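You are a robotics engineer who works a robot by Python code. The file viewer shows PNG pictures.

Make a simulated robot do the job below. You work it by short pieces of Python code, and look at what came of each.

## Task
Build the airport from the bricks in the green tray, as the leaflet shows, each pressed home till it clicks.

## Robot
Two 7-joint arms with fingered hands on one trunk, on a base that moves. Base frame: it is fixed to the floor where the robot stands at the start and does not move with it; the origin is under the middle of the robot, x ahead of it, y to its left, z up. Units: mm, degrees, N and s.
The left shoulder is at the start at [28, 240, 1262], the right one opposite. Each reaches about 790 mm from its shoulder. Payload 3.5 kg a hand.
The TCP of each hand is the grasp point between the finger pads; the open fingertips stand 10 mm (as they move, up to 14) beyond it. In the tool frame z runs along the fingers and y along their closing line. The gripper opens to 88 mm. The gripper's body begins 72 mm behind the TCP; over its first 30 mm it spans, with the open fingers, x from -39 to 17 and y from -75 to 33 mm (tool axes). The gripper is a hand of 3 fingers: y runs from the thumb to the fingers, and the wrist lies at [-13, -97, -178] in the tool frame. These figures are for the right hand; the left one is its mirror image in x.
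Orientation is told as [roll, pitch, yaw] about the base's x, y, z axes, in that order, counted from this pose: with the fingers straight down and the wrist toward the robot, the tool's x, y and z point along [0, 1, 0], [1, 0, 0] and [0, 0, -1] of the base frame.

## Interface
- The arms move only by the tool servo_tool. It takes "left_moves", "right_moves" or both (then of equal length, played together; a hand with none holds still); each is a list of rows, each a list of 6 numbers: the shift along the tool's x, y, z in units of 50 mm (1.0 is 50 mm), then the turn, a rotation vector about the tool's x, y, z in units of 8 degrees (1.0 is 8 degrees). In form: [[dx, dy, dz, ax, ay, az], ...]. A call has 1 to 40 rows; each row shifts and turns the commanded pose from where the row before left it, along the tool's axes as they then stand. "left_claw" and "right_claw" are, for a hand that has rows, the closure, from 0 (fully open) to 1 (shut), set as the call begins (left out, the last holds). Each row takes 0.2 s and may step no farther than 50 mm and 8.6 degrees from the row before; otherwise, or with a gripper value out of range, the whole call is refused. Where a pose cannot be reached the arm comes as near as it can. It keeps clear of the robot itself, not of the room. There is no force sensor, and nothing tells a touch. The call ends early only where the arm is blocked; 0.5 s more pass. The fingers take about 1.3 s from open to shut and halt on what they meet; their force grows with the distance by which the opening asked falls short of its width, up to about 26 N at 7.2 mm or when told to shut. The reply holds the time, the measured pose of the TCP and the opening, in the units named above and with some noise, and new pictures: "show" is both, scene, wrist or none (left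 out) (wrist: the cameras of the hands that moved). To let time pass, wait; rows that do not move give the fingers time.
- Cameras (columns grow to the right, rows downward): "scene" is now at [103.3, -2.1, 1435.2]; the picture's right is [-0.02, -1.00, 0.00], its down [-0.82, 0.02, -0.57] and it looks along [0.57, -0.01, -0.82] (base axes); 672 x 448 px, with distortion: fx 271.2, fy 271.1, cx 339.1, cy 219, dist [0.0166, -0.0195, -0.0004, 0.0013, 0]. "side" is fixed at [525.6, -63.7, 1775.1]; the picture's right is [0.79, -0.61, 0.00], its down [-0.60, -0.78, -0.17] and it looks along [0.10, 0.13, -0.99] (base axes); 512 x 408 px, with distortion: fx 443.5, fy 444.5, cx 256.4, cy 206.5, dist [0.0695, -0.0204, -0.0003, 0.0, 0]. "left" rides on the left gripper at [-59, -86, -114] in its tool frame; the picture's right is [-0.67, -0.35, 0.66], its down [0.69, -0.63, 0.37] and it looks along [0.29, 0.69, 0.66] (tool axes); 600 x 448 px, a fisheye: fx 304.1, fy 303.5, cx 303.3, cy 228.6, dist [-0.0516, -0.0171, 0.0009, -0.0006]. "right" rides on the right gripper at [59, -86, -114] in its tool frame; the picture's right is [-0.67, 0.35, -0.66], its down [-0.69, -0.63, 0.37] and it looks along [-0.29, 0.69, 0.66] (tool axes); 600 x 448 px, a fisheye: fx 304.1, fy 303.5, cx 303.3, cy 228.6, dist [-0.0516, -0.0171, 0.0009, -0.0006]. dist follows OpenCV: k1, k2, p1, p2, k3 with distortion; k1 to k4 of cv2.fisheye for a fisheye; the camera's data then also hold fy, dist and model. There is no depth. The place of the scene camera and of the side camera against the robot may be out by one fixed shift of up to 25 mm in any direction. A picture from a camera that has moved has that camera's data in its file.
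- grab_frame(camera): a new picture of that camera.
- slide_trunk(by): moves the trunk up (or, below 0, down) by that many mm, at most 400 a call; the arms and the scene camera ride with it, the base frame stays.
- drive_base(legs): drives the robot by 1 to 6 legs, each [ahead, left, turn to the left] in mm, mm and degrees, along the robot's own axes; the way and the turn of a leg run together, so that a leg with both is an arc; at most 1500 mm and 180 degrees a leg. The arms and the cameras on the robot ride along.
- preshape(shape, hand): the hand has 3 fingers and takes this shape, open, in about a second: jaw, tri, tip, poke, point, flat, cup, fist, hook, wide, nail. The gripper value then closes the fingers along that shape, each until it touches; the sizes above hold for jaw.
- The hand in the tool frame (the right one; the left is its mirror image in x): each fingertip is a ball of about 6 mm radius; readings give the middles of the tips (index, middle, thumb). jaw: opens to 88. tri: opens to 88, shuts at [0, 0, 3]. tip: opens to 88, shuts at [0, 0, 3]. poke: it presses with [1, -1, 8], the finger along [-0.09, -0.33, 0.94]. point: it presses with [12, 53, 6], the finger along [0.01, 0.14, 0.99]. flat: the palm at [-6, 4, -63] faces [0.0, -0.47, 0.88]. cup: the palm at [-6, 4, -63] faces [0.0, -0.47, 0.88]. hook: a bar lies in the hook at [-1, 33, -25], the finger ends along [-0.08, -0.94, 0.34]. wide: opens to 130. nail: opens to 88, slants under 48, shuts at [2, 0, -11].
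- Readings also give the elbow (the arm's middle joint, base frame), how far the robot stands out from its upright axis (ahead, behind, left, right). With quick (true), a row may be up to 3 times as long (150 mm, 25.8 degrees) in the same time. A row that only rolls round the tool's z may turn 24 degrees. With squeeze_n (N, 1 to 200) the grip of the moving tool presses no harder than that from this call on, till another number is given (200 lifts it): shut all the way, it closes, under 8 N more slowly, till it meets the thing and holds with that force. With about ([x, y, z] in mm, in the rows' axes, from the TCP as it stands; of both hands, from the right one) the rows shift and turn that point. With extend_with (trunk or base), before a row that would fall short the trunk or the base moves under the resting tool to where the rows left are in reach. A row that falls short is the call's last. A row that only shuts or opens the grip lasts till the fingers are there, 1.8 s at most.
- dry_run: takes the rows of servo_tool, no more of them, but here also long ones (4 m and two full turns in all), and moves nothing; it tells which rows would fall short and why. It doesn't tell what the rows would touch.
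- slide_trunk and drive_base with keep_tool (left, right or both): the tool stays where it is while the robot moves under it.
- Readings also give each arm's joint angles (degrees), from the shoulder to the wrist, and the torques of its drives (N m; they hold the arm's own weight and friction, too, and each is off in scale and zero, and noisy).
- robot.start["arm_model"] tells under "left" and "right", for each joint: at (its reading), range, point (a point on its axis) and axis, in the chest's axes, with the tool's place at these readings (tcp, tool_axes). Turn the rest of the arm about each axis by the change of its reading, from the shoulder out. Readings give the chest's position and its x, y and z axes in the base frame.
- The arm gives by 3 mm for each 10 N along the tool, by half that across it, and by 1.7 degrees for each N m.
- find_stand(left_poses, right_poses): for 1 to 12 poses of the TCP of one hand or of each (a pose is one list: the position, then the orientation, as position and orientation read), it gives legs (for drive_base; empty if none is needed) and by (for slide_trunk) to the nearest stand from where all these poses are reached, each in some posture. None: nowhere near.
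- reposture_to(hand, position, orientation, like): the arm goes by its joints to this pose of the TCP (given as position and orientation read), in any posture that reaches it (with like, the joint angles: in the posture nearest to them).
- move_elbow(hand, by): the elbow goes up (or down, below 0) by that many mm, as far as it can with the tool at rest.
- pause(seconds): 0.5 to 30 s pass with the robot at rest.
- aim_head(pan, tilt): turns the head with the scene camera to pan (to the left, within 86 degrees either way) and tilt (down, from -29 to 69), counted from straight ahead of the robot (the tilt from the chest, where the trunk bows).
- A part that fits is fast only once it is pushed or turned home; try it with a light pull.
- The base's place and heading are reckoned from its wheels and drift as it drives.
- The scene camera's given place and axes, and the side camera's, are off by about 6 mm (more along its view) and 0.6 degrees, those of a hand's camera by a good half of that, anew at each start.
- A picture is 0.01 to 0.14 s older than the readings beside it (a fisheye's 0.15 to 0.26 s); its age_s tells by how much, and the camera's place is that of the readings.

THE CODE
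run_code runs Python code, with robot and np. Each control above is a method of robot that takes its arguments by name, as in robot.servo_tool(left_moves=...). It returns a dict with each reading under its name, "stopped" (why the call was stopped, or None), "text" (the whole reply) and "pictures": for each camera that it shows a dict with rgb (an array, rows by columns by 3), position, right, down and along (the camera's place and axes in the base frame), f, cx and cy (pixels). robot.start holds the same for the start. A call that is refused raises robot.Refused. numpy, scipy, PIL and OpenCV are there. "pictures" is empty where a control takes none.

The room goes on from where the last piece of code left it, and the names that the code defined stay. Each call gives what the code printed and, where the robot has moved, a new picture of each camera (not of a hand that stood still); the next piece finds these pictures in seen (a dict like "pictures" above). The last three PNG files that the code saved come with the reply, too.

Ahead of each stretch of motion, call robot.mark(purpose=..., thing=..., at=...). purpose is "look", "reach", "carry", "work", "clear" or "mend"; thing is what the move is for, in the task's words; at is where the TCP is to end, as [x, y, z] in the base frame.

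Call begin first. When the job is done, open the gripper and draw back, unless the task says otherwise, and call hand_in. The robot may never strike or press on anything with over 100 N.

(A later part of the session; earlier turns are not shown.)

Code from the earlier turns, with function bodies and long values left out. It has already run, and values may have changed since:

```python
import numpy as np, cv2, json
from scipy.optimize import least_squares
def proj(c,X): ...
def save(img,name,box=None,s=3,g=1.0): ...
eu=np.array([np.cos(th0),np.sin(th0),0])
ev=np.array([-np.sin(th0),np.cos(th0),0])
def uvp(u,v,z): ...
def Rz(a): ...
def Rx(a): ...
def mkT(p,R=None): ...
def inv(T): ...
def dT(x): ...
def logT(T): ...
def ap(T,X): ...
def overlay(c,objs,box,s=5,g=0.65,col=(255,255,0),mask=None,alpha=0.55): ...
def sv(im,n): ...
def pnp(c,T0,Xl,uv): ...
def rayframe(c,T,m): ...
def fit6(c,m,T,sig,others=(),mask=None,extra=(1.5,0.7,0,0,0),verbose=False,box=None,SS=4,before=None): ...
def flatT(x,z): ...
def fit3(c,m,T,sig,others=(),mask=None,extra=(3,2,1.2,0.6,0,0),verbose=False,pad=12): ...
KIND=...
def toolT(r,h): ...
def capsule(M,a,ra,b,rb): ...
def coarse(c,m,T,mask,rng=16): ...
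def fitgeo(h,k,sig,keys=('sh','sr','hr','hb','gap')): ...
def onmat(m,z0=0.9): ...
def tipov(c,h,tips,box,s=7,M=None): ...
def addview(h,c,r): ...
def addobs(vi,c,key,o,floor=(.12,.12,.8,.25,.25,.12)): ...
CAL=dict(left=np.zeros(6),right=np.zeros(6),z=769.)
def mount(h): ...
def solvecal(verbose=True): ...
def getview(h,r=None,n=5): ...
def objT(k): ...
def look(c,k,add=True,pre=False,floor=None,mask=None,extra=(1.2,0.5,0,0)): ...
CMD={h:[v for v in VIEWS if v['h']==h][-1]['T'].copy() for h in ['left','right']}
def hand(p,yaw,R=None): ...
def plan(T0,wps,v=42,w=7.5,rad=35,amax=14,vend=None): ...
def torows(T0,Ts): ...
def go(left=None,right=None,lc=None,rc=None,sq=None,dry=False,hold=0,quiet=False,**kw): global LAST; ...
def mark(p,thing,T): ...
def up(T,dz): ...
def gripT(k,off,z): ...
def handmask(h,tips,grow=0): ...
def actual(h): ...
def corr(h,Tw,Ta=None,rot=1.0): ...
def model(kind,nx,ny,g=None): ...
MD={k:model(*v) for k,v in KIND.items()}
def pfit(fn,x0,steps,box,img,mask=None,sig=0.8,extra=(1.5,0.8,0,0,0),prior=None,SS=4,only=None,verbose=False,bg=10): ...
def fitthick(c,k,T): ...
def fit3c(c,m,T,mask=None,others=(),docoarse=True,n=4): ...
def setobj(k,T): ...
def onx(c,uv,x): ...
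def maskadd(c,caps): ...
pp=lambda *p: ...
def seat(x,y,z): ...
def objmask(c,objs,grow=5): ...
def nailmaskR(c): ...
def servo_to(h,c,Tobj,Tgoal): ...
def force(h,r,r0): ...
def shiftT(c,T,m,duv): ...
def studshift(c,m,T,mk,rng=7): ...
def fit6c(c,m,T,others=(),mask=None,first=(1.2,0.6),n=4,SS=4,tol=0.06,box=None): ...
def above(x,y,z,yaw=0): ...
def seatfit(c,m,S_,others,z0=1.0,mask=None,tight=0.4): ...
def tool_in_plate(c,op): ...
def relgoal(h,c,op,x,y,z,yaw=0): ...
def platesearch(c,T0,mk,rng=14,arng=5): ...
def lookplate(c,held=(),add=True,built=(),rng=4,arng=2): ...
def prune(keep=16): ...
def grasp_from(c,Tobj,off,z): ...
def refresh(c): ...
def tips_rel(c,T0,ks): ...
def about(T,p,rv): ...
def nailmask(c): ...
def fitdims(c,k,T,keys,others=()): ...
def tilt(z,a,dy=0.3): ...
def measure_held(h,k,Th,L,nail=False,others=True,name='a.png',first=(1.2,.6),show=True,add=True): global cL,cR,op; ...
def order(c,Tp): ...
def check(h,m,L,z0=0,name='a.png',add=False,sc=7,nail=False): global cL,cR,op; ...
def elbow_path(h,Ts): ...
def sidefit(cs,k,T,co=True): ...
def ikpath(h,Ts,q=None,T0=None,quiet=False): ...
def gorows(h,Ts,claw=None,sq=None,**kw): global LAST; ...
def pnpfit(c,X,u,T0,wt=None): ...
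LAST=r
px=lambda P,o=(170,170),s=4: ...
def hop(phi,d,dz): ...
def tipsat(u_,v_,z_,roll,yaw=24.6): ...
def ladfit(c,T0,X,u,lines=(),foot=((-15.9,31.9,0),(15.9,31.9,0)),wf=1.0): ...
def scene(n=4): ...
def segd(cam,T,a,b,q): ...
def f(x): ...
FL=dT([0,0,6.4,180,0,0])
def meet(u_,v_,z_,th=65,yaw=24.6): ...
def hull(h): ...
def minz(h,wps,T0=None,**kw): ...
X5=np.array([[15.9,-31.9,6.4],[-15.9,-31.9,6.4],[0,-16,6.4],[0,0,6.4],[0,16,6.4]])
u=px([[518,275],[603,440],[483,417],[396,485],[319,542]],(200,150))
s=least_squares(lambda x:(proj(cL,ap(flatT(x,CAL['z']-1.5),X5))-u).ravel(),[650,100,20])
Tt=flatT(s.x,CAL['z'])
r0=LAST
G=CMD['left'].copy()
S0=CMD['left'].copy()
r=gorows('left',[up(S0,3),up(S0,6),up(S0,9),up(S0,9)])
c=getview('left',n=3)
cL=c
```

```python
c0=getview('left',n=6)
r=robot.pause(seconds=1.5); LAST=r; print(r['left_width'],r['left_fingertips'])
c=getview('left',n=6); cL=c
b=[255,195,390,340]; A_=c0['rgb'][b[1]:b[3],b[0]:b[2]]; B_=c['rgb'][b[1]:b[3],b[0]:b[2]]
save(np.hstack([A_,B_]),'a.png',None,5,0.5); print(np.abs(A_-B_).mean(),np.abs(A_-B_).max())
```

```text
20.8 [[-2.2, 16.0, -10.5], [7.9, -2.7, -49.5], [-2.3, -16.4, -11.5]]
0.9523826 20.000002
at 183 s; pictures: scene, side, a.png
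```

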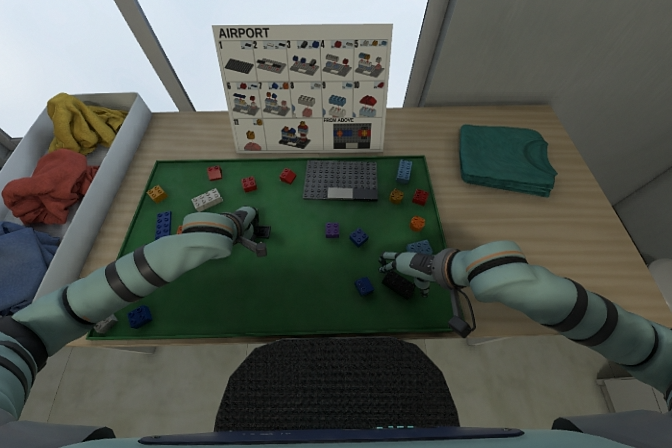

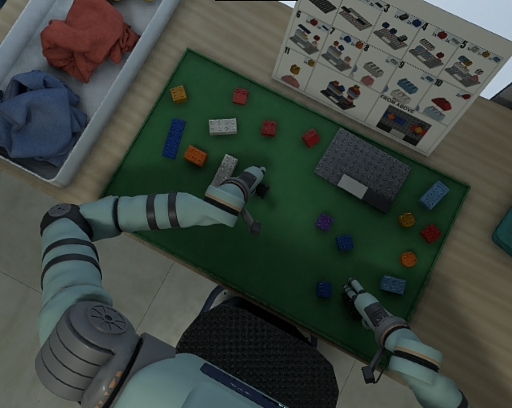

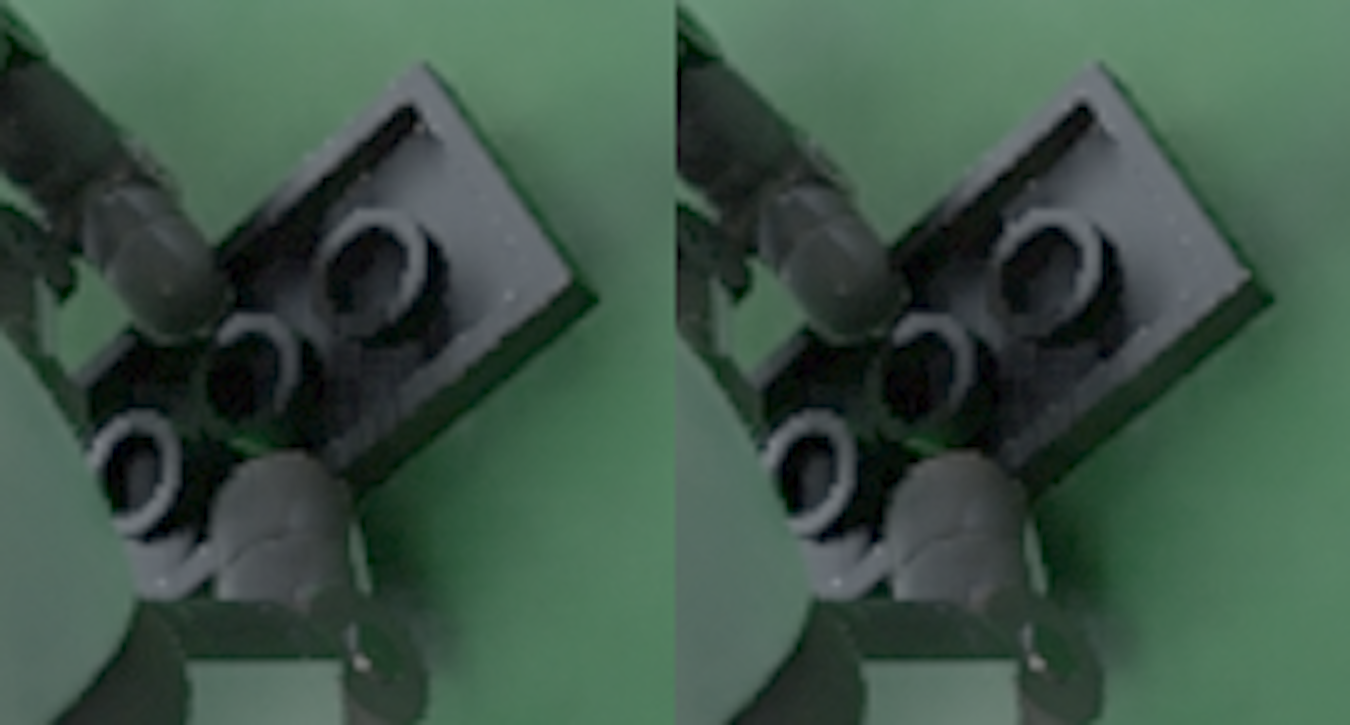

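```python
X=[[15.9,-31.9,6.4],[-15.9,-31.9,6.4],[-15.9,-31.9,0],[0,-16,6.4],[0,0,6.4],[0,16,6.4]]
u=px([[422,61],[577,275],[600,298],[372,275],[245,380],[133,472]],(255,195),5)
Tf=pnpfit(cL,X,u,up(Tt,7)); print(logT(Tf)); print('tips in tile',ap(inv(Tf)@cL['tool'],LAST['left_fingertips']))
sv(overlay(cL,[(MD['btileL'],Tf)],[220,180,400,380],5,alpha=.35,g=.5),'a.png')
ThL=inv(cL['tool'])@Tf@FL
Tu=mkT(uvp(620,-300,CAL['z']+125),Rz(24.6)@Rx(90)); GL=Tu@inv(ThL); GR=Tu@hand([0,-19,6.2],0); GRh=GR@dT([0,0,-40,0,0,0])
A=up(CMD['right'],45); A[:3,3]+=eu*55
AL=up(CMD['left'],45)
print(minz('right',[A,GRh])); print(minz('left',[AL,GL])); ikpath('right',[A,GRh,GR]); ikpath('left',[AL,GL])
r=go(left=[AL,GL],right=[A,GRh],dry=True)
```

```text
res [-0.3  0.5 -0.5 -0.1  1.2  0.6 -0.9 -0.7  0.4 -0.7  0.1  0.3]
[649.92 108.33 771.39   3.74   2.52  22.75]
tips in tile [[ 14.93   1.12   6.85]
 [ -4.74  14.17  44.47]
 [-17.48   1.29   6.96]]
[43. 58. 75. 79. 76. 73. 72. 70. 70. 70. 71. 73. 75. 78. 68. 55. 48. 45.]
[ 1. 23. 38. 43. 47. 51. 55. 60. 65. 70. 76. 82. 87. 75. 60. 51. 48.]
right q [  7.   9. -29. 100.  91. -25.  21.] e 0.0 max 0.0 elbow uvz [ 278. -634.  862.] wrist [ 523. -484.  859.]
left q [ 27.  50. -62. 107.  58.  26.  64.] e 0.1 max 0.1 elbow uvz [368.  84. 969.] wrist [ 518. -137.  862.]
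every row is in reach
left fingertips at the last pose, as now bent (base frame): [[700.0, -9.0, 890.0], [667.0, 16.0, 878.0], [671.0, -22.0, 889.0]]
right fingertips at the last pose, as now bent (base frame): [[746.0, -36.0, 880.0], [748.0, -35.0, 866.0], [662.0, -77.0, 875.0]]
at 183 s; pictures: scene, side, a.png
```

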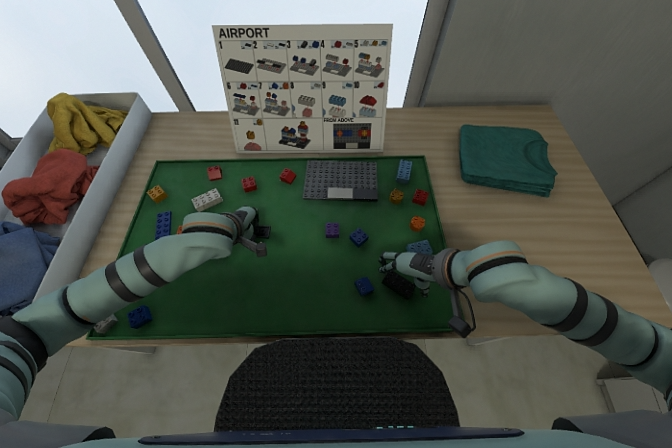

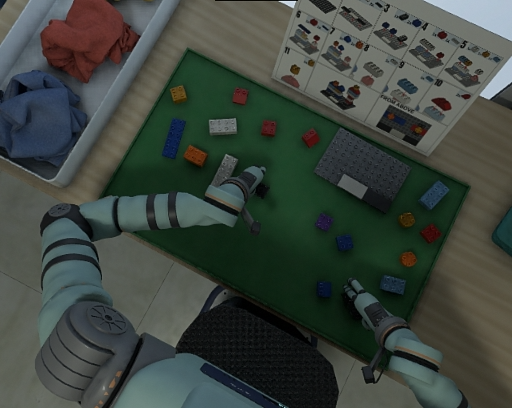

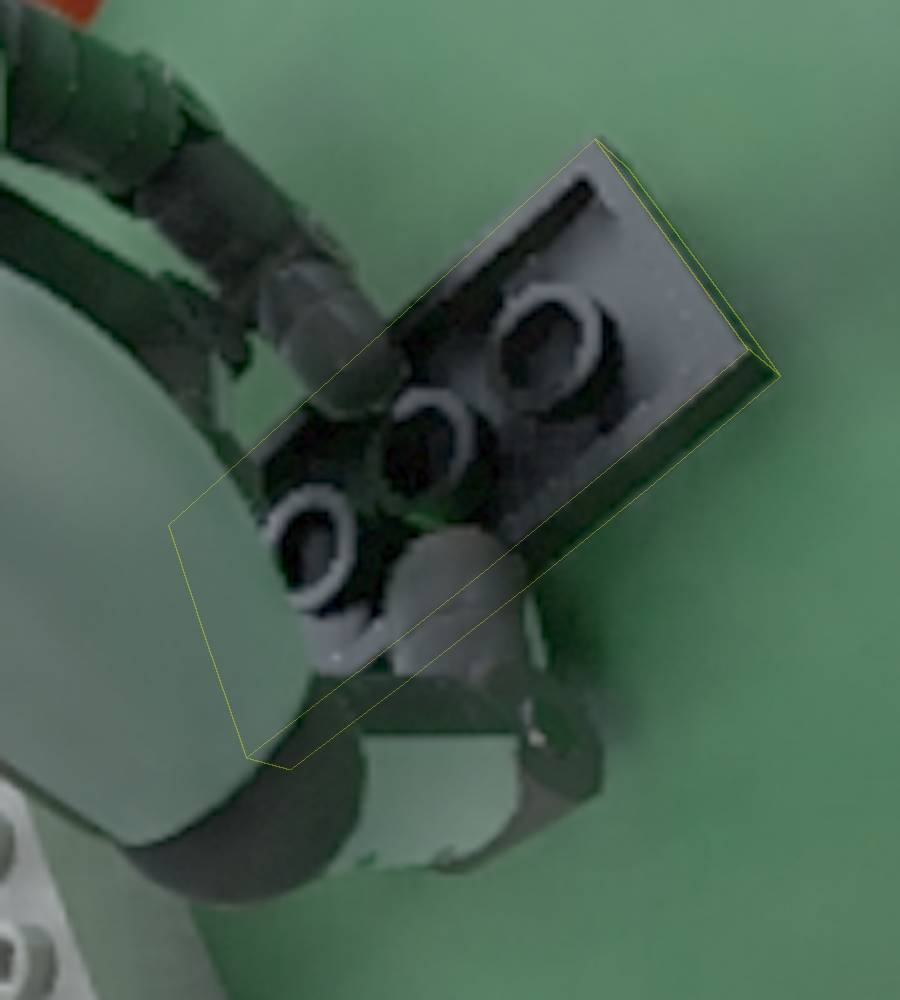

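```python
Tu=mkT(uvp(620,-300,CAL['z']+125),Rz(24.6)@Rx(90)); GL=Tu@inv(ThL); GR=Tu@hand([0,21,8.4],0); GRh=GR@dT([0,0,-34,0,0,0])
mark('mend','black tile',GL)
r=go(left=[AL,GL],right=[A,GRh],rc=0.42,w=7,amax=10)
c=getview('left',n=4); cL=c; cR=getview('right',n=6)
save(c['rgb'],'a.png',[200,120,480,400],4,0.5)
sv(overlay(cR,[(MD['btileL'],cL['tool']@ThL)],[120,120,420,420],4,alpha=.3,g=.5),'b.png')
```

```text
left n 21 t 187.9 stop None pos [690.4, -25.9, 888.7] err [-1.94 -1.25  0.28] [-0.05 -0.31 -0.19] w 20.8 tips [[-2.2, 16.0, -10.5], [7.9, -2.7, -49.5], [-0.3, -15.6, -11.6]] elb [297.3, 228.5, 967.1] q [25.2, 49.6, -59.4, 107.3, 55.4, 24.8, 65.7] tq [6.72, 7.28, 3.0, 5.5, -0.13, 0.64, -0.06] chest z 1165.3
right n 21 t 187.9 stop None pos [704.5, -54.1, 915.3] err [-1.76 -0.87  3.24] [0.41 0.08 0.  ] w 50.8 tips [[5.2, 30.6, 3.4], [-9.5, 30.9, 3.0], [0.5, -32.1, 3.1]] elb [524.5, -492.7, 866.2] q [5.7, 14.7, -25.6, 111.0, 81.8, -28.7, 38.3] tq [4.73, -0.17, -0.76, 5.44, 0.3, 0.18, -0.07] chest z 1165.3
at 188 s; pictures: scene, right, left, side, a.png, b.png
```

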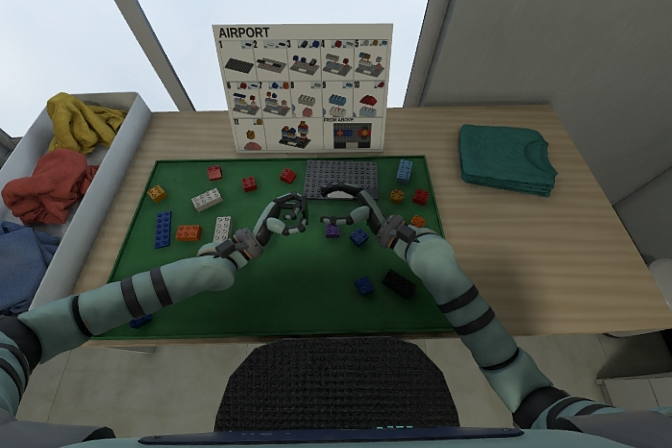

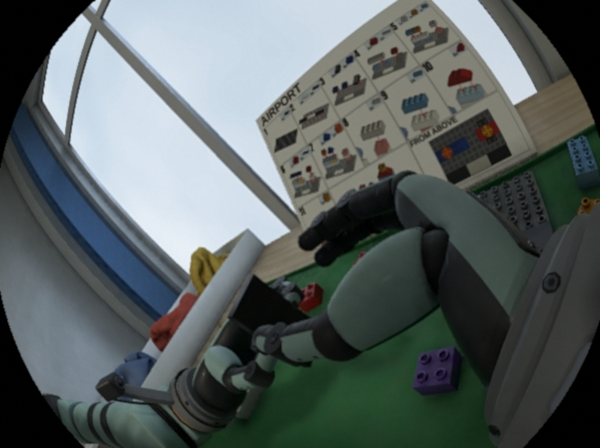

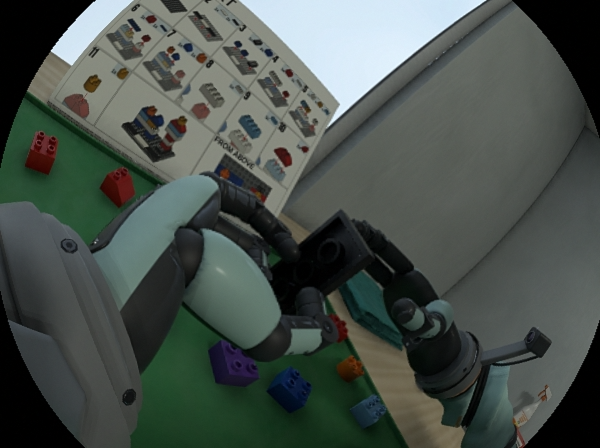

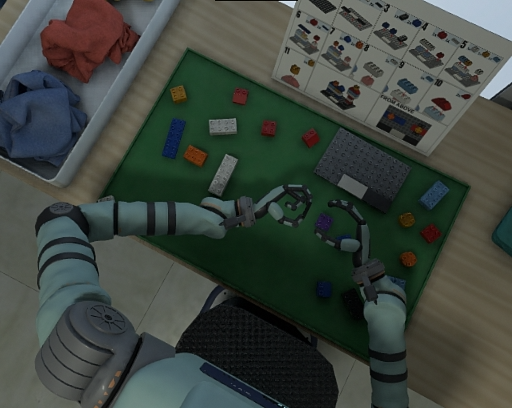

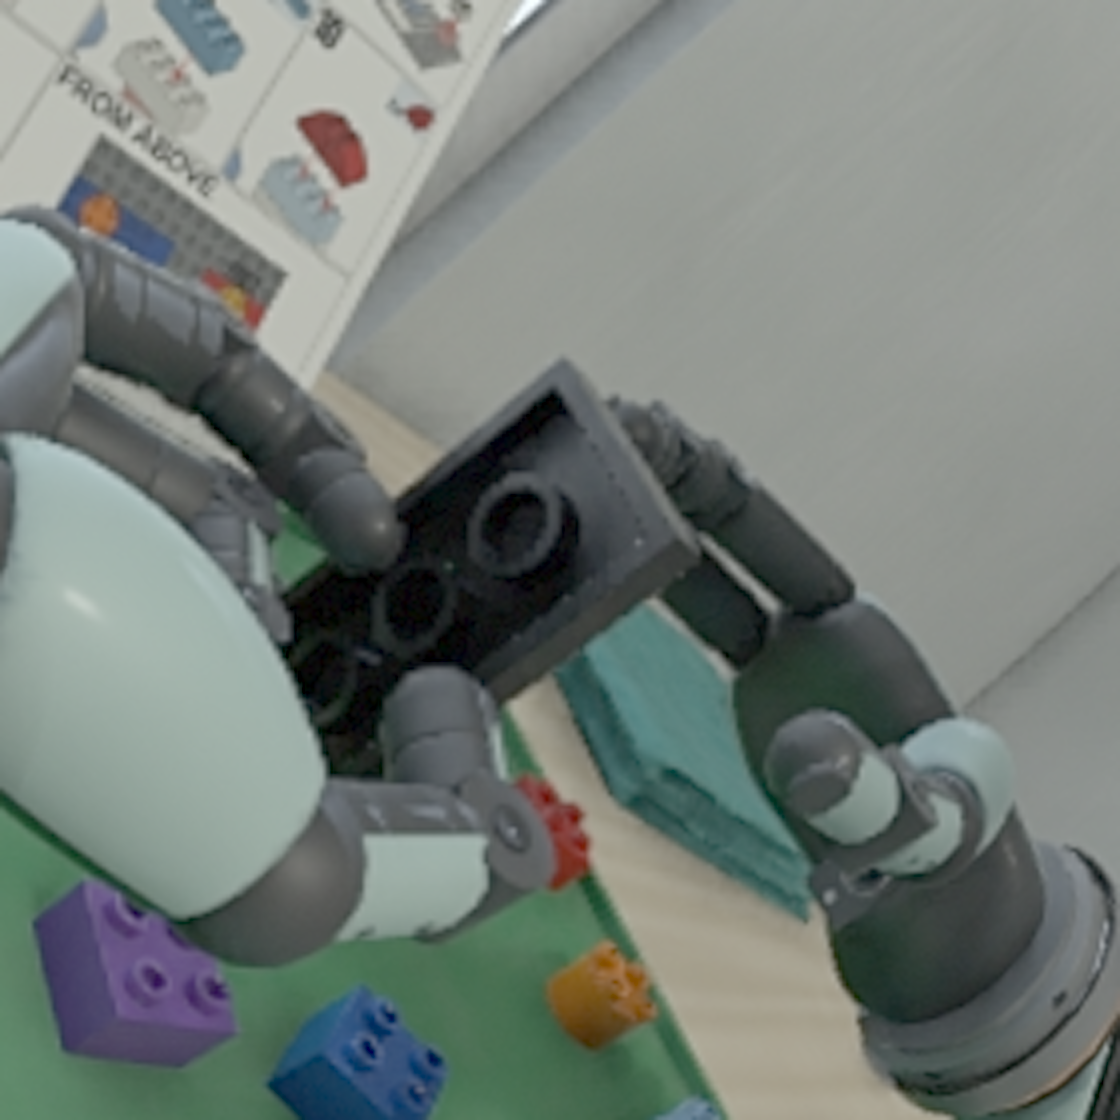

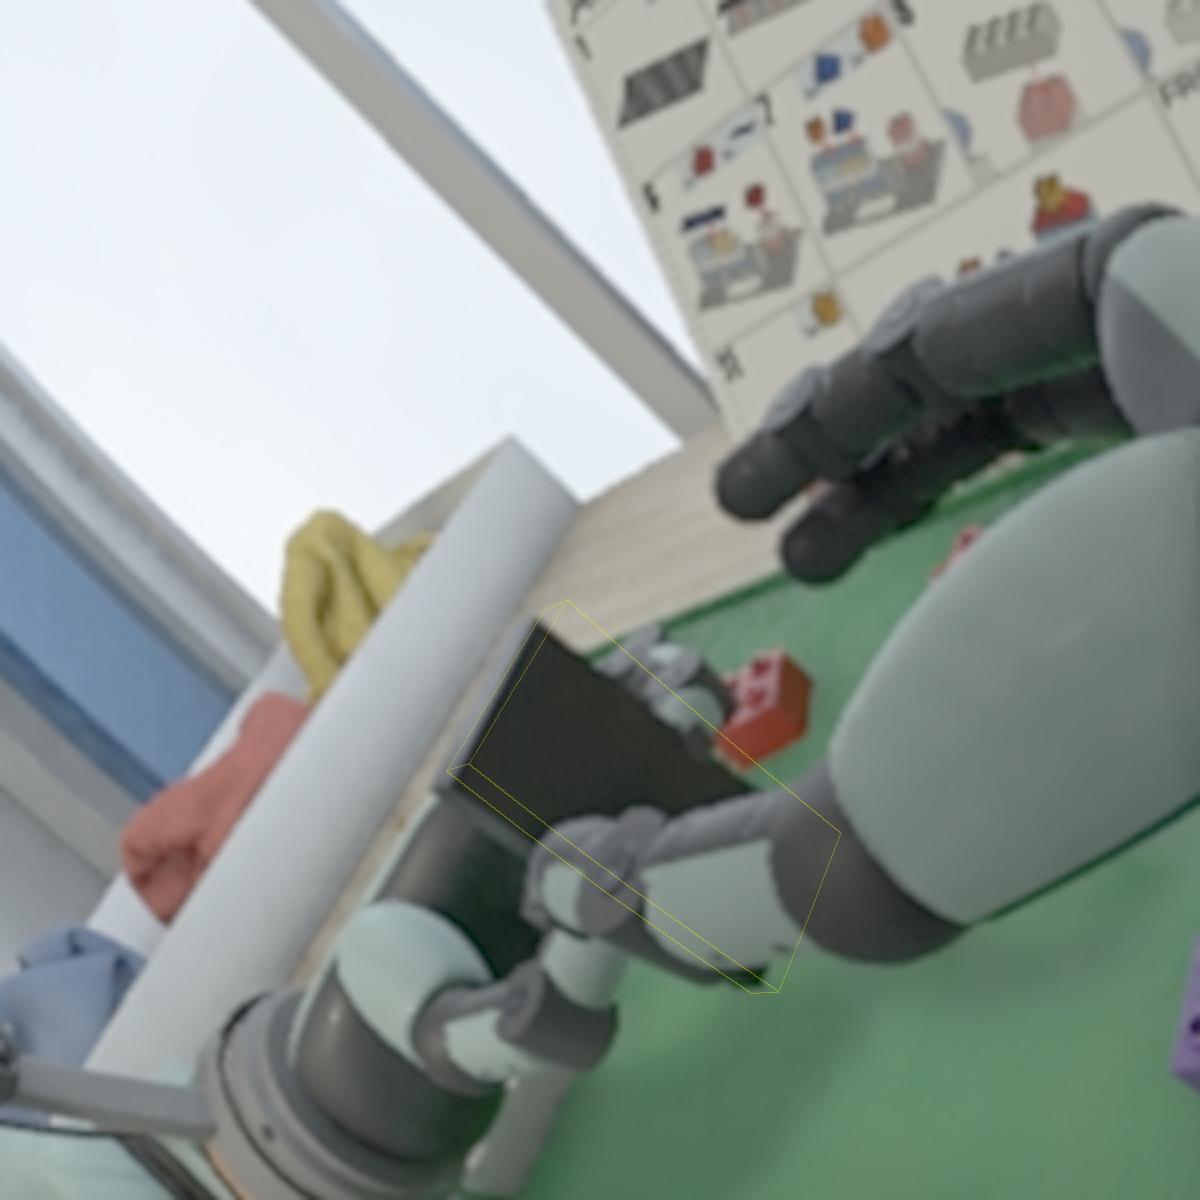

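```python
import inspect
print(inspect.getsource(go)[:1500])
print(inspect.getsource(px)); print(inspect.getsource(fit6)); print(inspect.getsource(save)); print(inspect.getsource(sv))
print(MD.keys(), KIND)
Tt=cL['tool']@ThL
print(logT(inv(Tu)@Tt))
sv(overlay(cR,[(MD['btileL'],Tt)],(120,120,400,400),4,alpha=.4,g=0.5),'a.png')
sv(overlay(cL,[(MD['btileL'],Tt)],(150,80,450,380),3,alpha=.4,g=0.5),'b.png')
```

```text
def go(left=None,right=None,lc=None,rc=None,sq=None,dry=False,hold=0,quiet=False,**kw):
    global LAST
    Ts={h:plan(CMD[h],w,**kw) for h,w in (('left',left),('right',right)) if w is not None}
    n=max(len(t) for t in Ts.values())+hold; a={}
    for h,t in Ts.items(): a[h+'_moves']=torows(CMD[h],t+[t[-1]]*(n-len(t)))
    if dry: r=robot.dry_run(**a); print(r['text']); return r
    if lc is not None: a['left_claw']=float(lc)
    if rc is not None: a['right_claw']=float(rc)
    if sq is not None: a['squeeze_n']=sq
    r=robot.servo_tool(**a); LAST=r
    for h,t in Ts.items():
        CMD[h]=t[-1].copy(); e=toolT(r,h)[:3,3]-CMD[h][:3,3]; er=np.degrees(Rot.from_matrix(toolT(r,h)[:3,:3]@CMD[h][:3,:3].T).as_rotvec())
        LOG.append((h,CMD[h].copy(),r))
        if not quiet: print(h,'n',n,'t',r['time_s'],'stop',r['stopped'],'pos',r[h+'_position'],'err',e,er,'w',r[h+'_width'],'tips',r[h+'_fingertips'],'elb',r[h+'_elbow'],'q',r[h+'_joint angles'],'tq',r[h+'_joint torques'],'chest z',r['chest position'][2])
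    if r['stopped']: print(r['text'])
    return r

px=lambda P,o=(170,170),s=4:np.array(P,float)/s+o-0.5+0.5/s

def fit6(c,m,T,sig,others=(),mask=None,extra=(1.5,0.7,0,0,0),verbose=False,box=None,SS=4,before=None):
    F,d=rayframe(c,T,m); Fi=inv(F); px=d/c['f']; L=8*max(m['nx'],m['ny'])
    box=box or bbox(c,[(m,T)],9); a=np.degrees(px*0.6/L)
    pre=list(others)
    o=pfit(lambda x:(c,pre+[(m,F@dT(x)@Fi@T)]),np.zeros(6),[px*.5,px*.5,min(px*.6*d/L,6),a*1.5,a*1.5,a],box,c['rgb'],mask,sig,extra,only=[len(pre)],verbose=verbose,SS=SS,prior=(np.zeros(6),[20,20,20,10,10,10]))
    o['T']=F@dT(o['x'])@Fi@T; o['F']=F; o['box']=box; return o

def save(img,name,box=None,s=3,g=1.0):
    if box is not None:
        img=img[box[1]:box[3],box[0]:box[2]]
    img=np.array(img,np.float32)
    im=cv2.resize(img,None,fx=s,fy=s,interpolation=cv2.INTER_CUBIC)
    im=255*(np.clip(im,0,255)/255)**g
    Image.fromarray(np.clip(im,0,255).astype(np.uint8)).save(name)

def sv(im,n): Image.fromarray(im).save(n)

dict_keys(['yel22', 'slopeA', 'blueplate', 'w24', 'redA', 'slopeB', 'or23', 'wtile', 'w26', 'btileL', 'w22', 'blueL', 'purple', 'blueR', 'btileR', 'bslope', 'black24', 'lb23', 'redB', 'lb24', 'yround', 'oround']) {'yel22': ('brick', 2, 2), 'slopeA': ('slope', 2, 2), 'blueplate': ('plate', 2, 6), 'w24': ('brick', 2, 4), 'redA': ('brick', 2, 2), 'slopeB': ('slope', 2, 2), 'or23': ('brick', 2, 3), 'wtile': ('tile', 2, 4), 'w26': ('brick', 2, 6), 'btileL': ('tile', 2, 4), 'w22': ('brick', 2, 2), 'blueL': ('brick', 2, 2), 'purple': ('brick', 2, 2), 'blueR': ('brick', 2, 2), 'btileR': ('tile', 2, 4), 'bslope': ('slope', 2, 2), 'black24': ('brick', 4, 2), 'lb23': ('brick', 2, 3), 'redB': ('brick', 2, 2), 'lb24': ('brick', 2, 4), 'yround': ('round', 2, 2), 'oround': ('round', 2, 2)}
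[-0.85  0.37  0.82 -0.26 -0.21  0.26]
at 188 s; pictures: a.png, b.png
```

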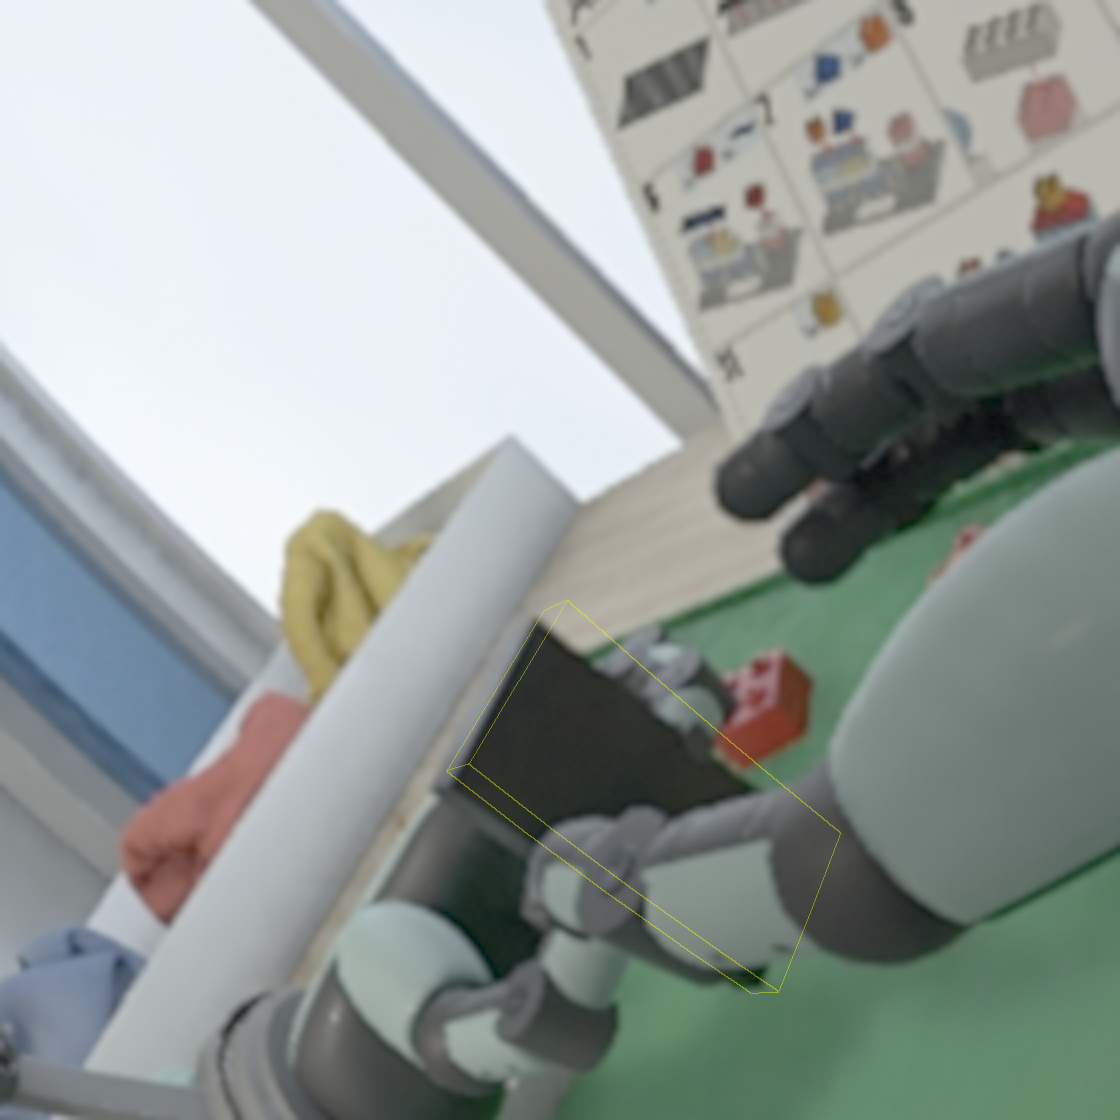

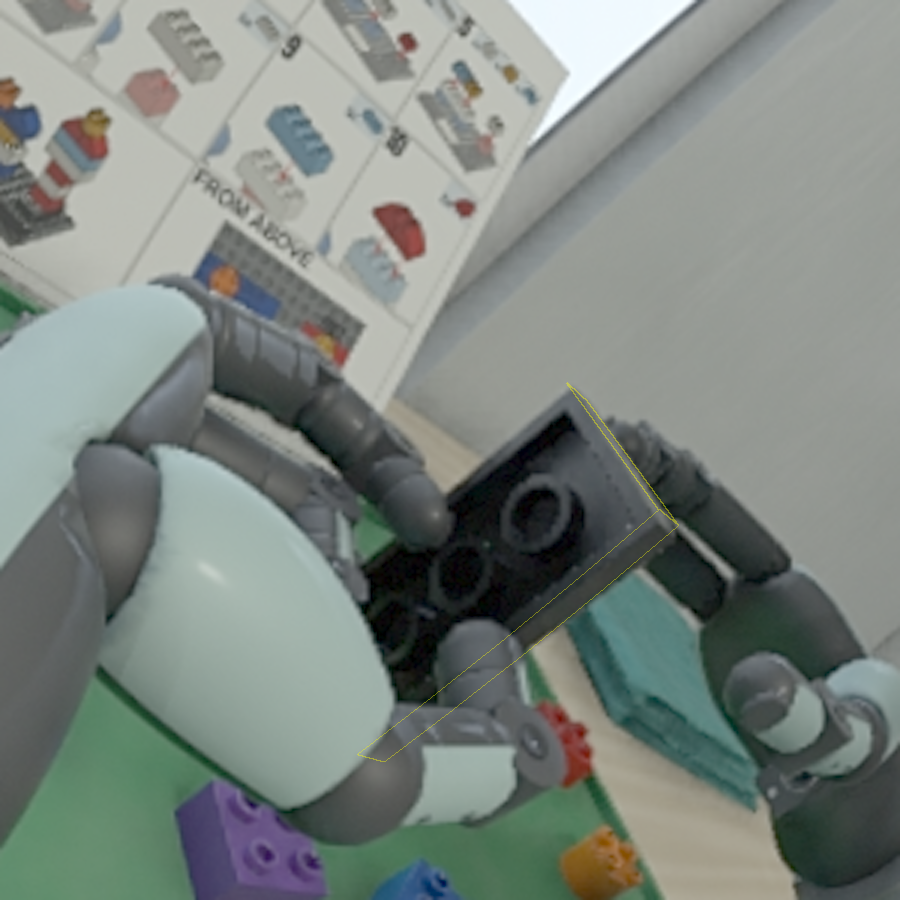

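```python
save(cR['rgb'],'a.png',(215,260,335,380),9,0.45)
print(np.array(LAST['right_fingertips']), LAST['left_fingertips'])
print(ap(inv(Tt)@cR['tool'],LAST['right_fingertips']), ap(inv(ThL),LAST['left_fingertips']))
print(ap(inv(Tt),cR['position']))
```

```text
[[  5.2  30.6   3.4]
 [ -9.5  30.9   3. ]
 [  0.5 -32.1   3.1]] [[-2.2, 16.0, -10.5], [7.9, -2.7, -49.5], [-0.3, -15.6, -11.6]]
[[ 30.19  28.81  37.48]
 [ 30.45  14.1   37.71]
 [-32.52  24.29  38.07]] [[ 14.93  -1.12  -0.45]
 [ -4.74 -14.17 -38.07]
 [-16.67  -3.28  -0.53]]
[-82.81  82.36 152.73]
at 188 s; pictures: a.png
```

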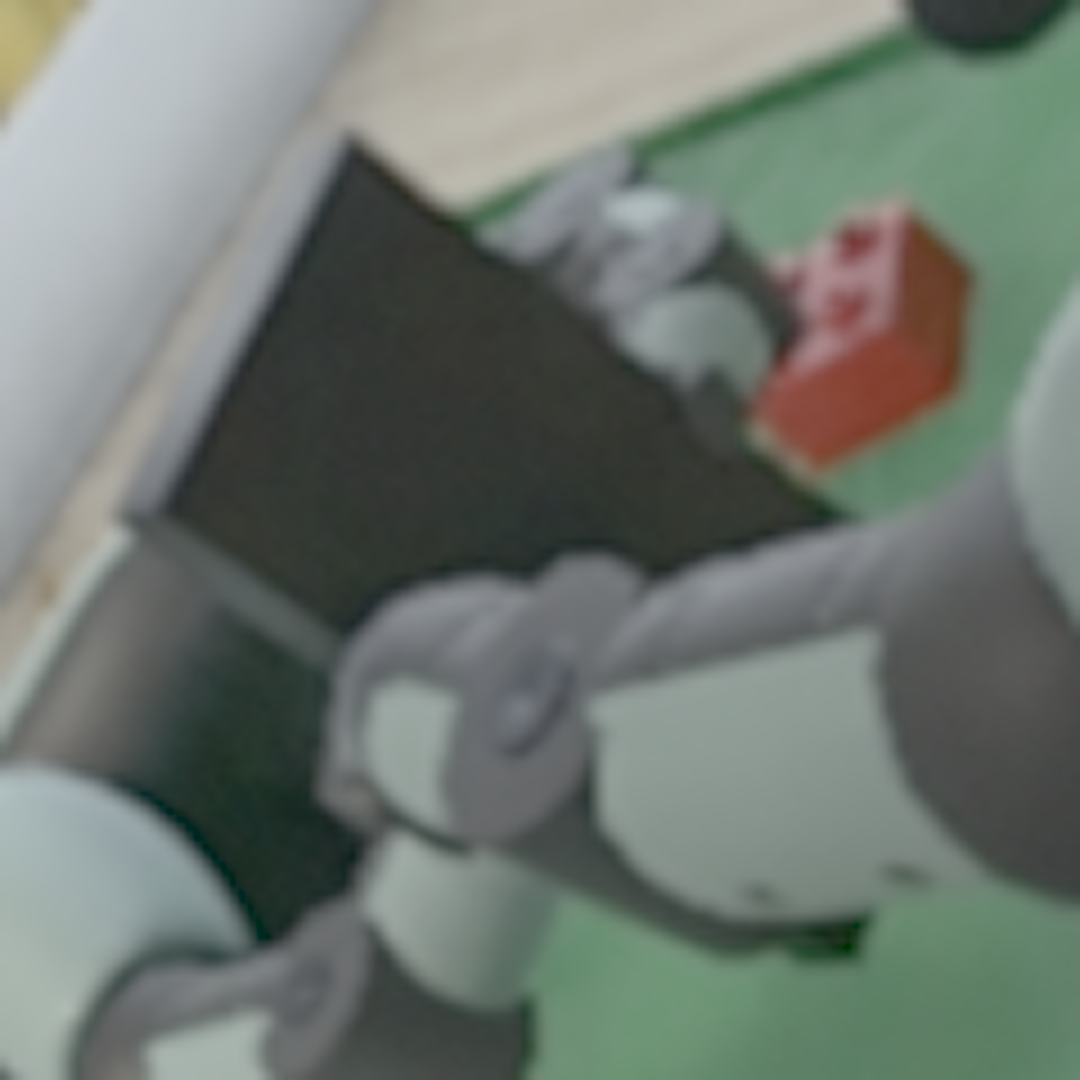

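```python
a,b=15.9,31.9
X=np.array([[a,b,6.4],[-a,b,6.4],[-a,b,0],[-a,-b,6.4],[-a,-b,0],[a,b,0]])
u=px([(352,135),(163,522),(118,522),(862,957),(790,957),(305,150)],(215,260),9)
wt=np.array([1,1,.7,1,.7,.3])[:,None]
def res(x):
    T=Tt@dT(x); e=proj(cR,ap(T,np.array([[a,y,6.4] for y in np.linspace(-40,10,400)]))); q=px([(850,518)],(215,260),9)[0]
    i=np.argmin(np.linalg.norm(e-q,axis=1)); t=e[min(i+1,399)]-e[max(i-1,0)]; t/=np.linalg.norm(t); d=(q-e[i])@[-t[1],t[0]]
    return np.r_[((proj(cR,ap(T,X))-u)*wt).ravel()/0.4,d/0.4,x[:3]/4,x[3:]/1.5]
s=least_squares(res,np.zeros(6)); print(s.x, s.fun.round(1)); print(np.sqrt(np.diag(np.linalg.inv(s.jac.T@s.jac))))
Tt2=Tt@dT(s.x)
mk=np.ones((448,600),np.uint8)
cv2.fillPoly(mk,[px([(310,800),(330,660),(400,570),(520,560),(580,535),(660,560),(880,505),(1000,430),(1080,280),(1080,920),(880,915),(780,930),(700,975),(560,930),(540,1080),(0,1080),(0,750),(200,780)],(215,260),9).astype(np.int32)],0)
o=fit6c(cR,MD['btileL'],Tt2,mask=mk>0,first=(0.6,))
print(logT(inv(Tt)@o['T']),o['sd'],o['rms'])
sv(overlay(cR,[(MD['btileL'],Tt2)],(215,260,335,380),8,alpha=.4,g=0.45),'a.png')
sv(overlay(cR,[(MD['btileL'],o['T'])],(215,260,335,380),8,alpha=.4,g=0.45),'b.png')
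```

```text
[ 0.23 -0.76 -7.17  1.07  0.93  4.  ] [ 0.2  0.1  0.  -1.3 -0.3  1.5 -1.6  0.3  1.6  0.8 -0.1  0.7 -1.   0.1 -0.2 -1.8  0.7  0.6  2.7]
[0.48 0.48 0.84 0.64 0.75 0.33]
[-0.3  -0.17 -6.42  0.38  1.2   3.44] [0.07 0.08 0.69 0.54 0.49 0.2 ] 4.804674476417169
at 188 s; pictures: a.png, b.png
```

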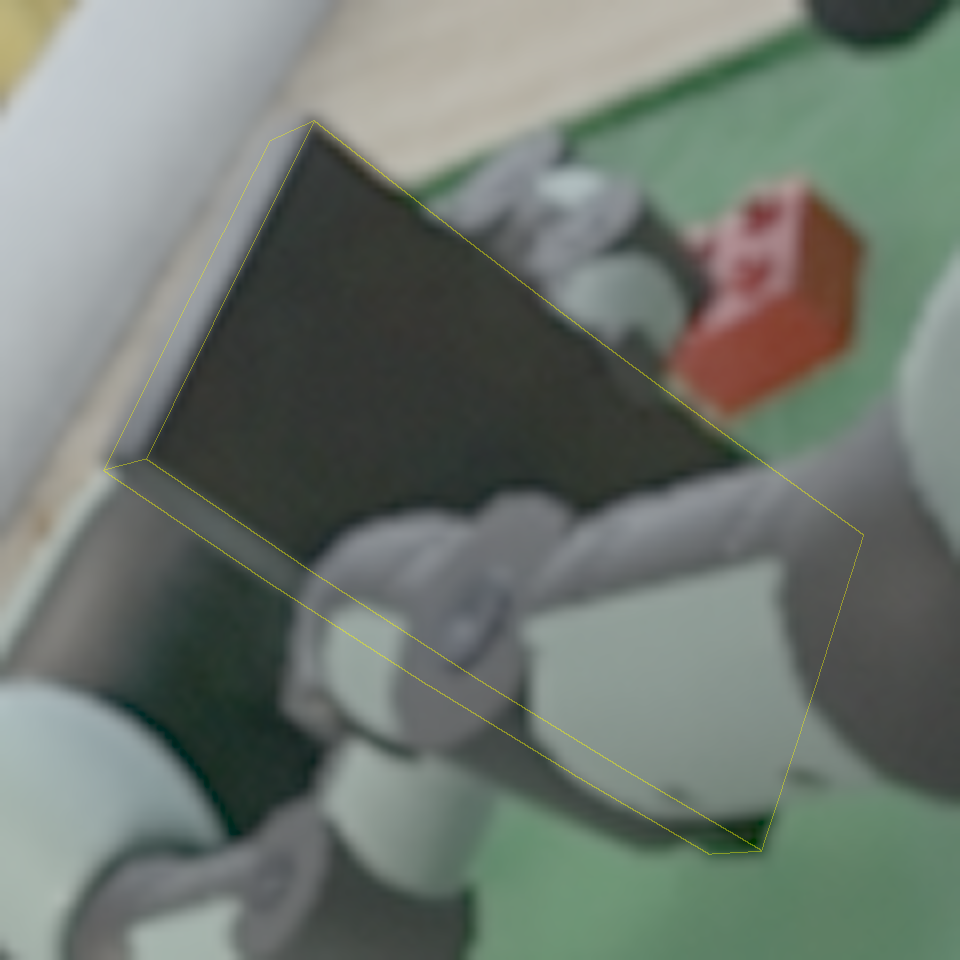

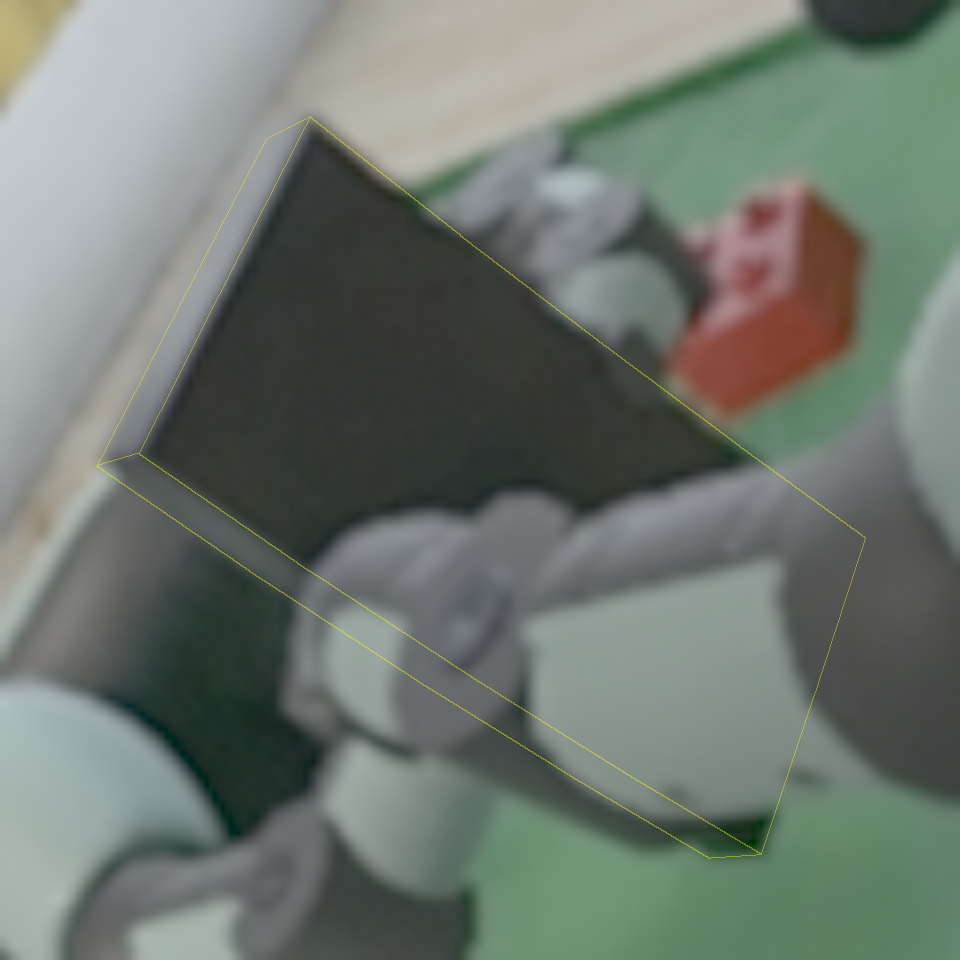

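```python
TtR=o['T']
sv(overlay(cL,[(MD['btileL'],Tt)],(255,190,395,330),7,alpha=.4,g=0.45),'a.png')
sv(overlay(cL,[(MD['btileL'],TtR)],(255,190,395,330),7,alpha=.4,g=0.45),'b.png')
print(ap(inv(Tt),cL['position']))
print(logT(inv(cL['tool'])@toolT(LAST,'left')),logT(inv(cR['tool'])@toolT(LAST,'right')))
print(CAL)
```

```text
[ -91.27   47.38 -107.39]
[ 0.08 -1.4  -0.54 -0.02  0.08  0.  ] [ 0.04 -0.45 -0.76 -0.1   0.   -0.  ]
{'left': array([-1.11, -0.5 , -2.31, -0.55,  0.48,  0.04]), 'right': array([-1.73, -1.05,  3.99, -0.35, -0.17,  0.02]), 'z': np.float64(766.0591460350892)}
at 188 s; pictures: a.png, b.png
```

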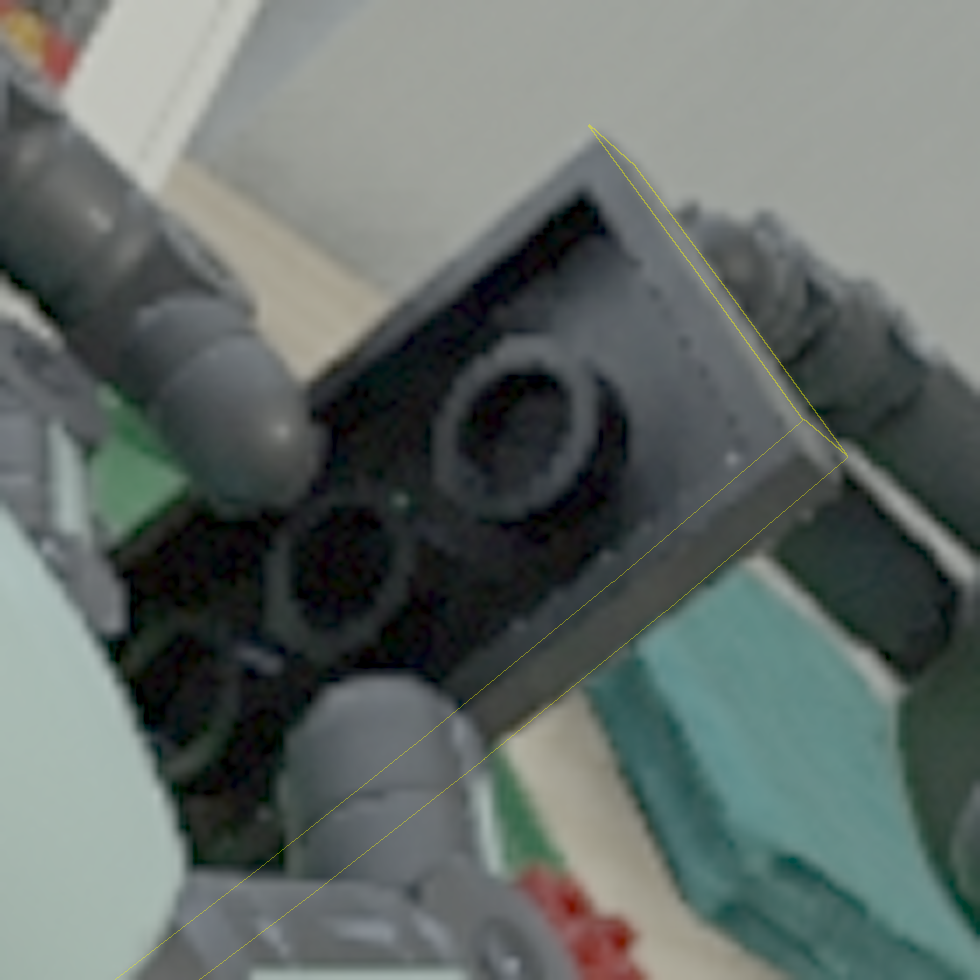

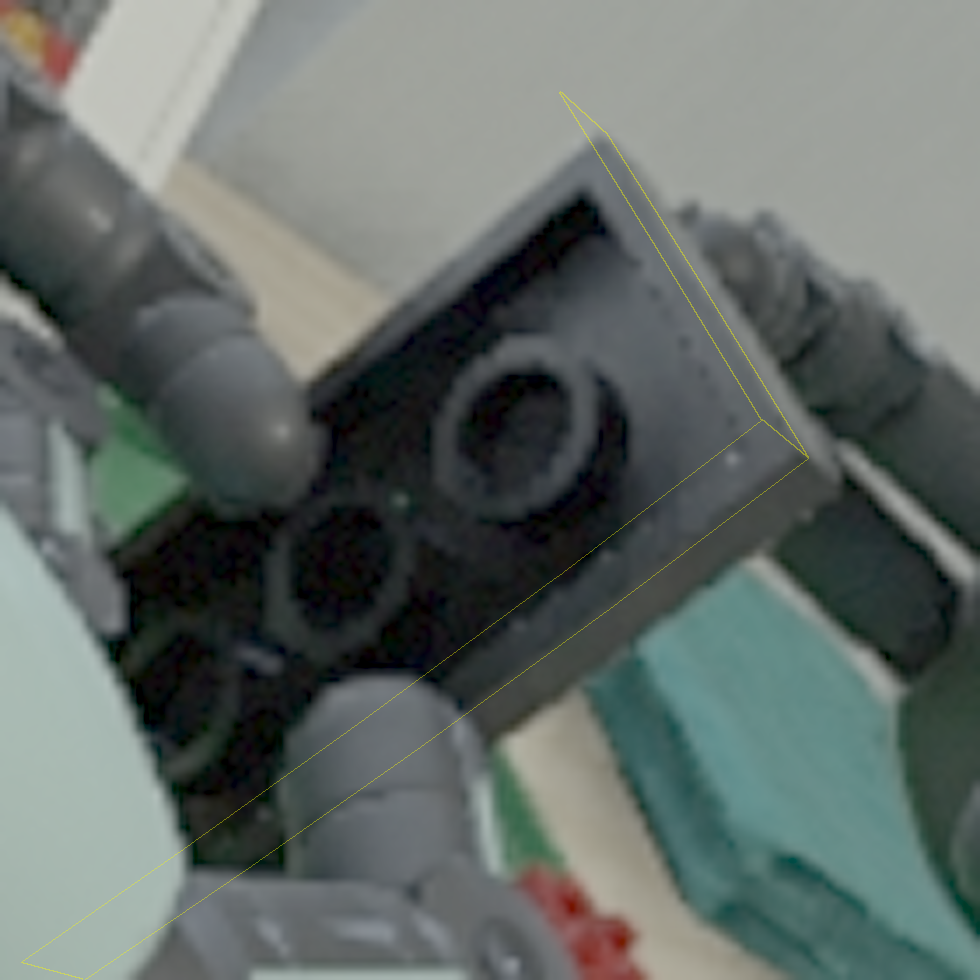

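```python
XL=np.array([[a,b,0],[-a,b,0],[-a,b,6.4],[0,16,0],[0,0,0],[0,-16,0]])
uL=px([(597,135),(800,437),(843,472),(517,428),(340,572),(170,700)],(255,190),7); wl=np.array([1,.7,1,1,1,.4])[:,None]
def edge(c,T,P0,P1,q):
    e=proj(c,ap(T,np.linspace(P0,P1,600))); i=np.argmin(np.linalg.norm(e-q,axis=1)); t=e[min(i+1,599)]-e[max(i-1,0)]; t/=np.linalg.norm(t); return (q-e[i])@[-t[1],t[0]]
def res(x):
    T=Tt@dT(x[:6]); T2=T@dT(x[6:])
    return np.r_[((proj(cR,ap(T,X))-u)*wt).ravel()/0.5,edge(cR,T,[a,-40,6.4],[a,10,6.4],px([(850,518)],(215,260),9)[0])/0.5,
       ((proj(cL,ap(T2,XL))-uL)*wl).ravel()/0.5,edge(cL,T2,[-a,-30,6.4],[-a,30,6.4],px([(500,740)],(255,190),7)[0])/0.5,edge(cL,T2,[a,-30,0],[a,30,0],px([(310,378)],(255,190),7)[0])/0.5,edge(cL,T2,[a,-30,0],[a,30,0],px([(110,548)],(255,190),7)[0])/0.7,x[6:9]/1.5,x[9:]/0.4]
s=least_squares(res,np.zeros(12)); print(s.x, s.fun.round(1)); print(np.sqrt(np.diag(np.linalg.inv(s.jac.T@s.jac))))
TtJ=Tt@dT(s.x[:6])
print('left tips',ap(inv(TtJ@dT(s.x[6:]))@cL['tool'],LAST['left_fingertips']))
sv(overlay(cL,[(MD['btileL'],TtJ@dT(s.x[6:]))],(255,190,395,330),7,alpha=.4,g=0.45),'a.png')
sv(overlay(cR,[(MD['btileL'],TtJ)],(215,260,335,380),8,alpha=.4,g=0.45),'b.png')
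```

```text
[ 0.07 -0.8  -6.56  0.13 -0.61  3.31 -0.62  0.66  5.5  -0.17 -0.24 -0.97] [ 1.3 -0.2 -1.3 -1.6 -0.8  0.6 -1.   1.7  1.7  1.4  0.4  0.4 -1.5  0.5 -1.4 -0.1  1.   0.5  2.2 -1.6 -1.  -0.6 -1.8  0.7 -0.5 -1.4  0.1  0.  -0.4  0.4  3.7 -0.4 -0.6
 -2.4]
[0.42 0.39 0.73 0.48 0.74 0.27 0.68 0.48 0.9  0.38 0.38 0.35]
left tips [[ 15.54  -1.56   0.38]
 [ -5.21 -13.77 -36.94]
 [-16.12  -2.44   0.78]]
at 188 s; pictures: a.png, b.png
```

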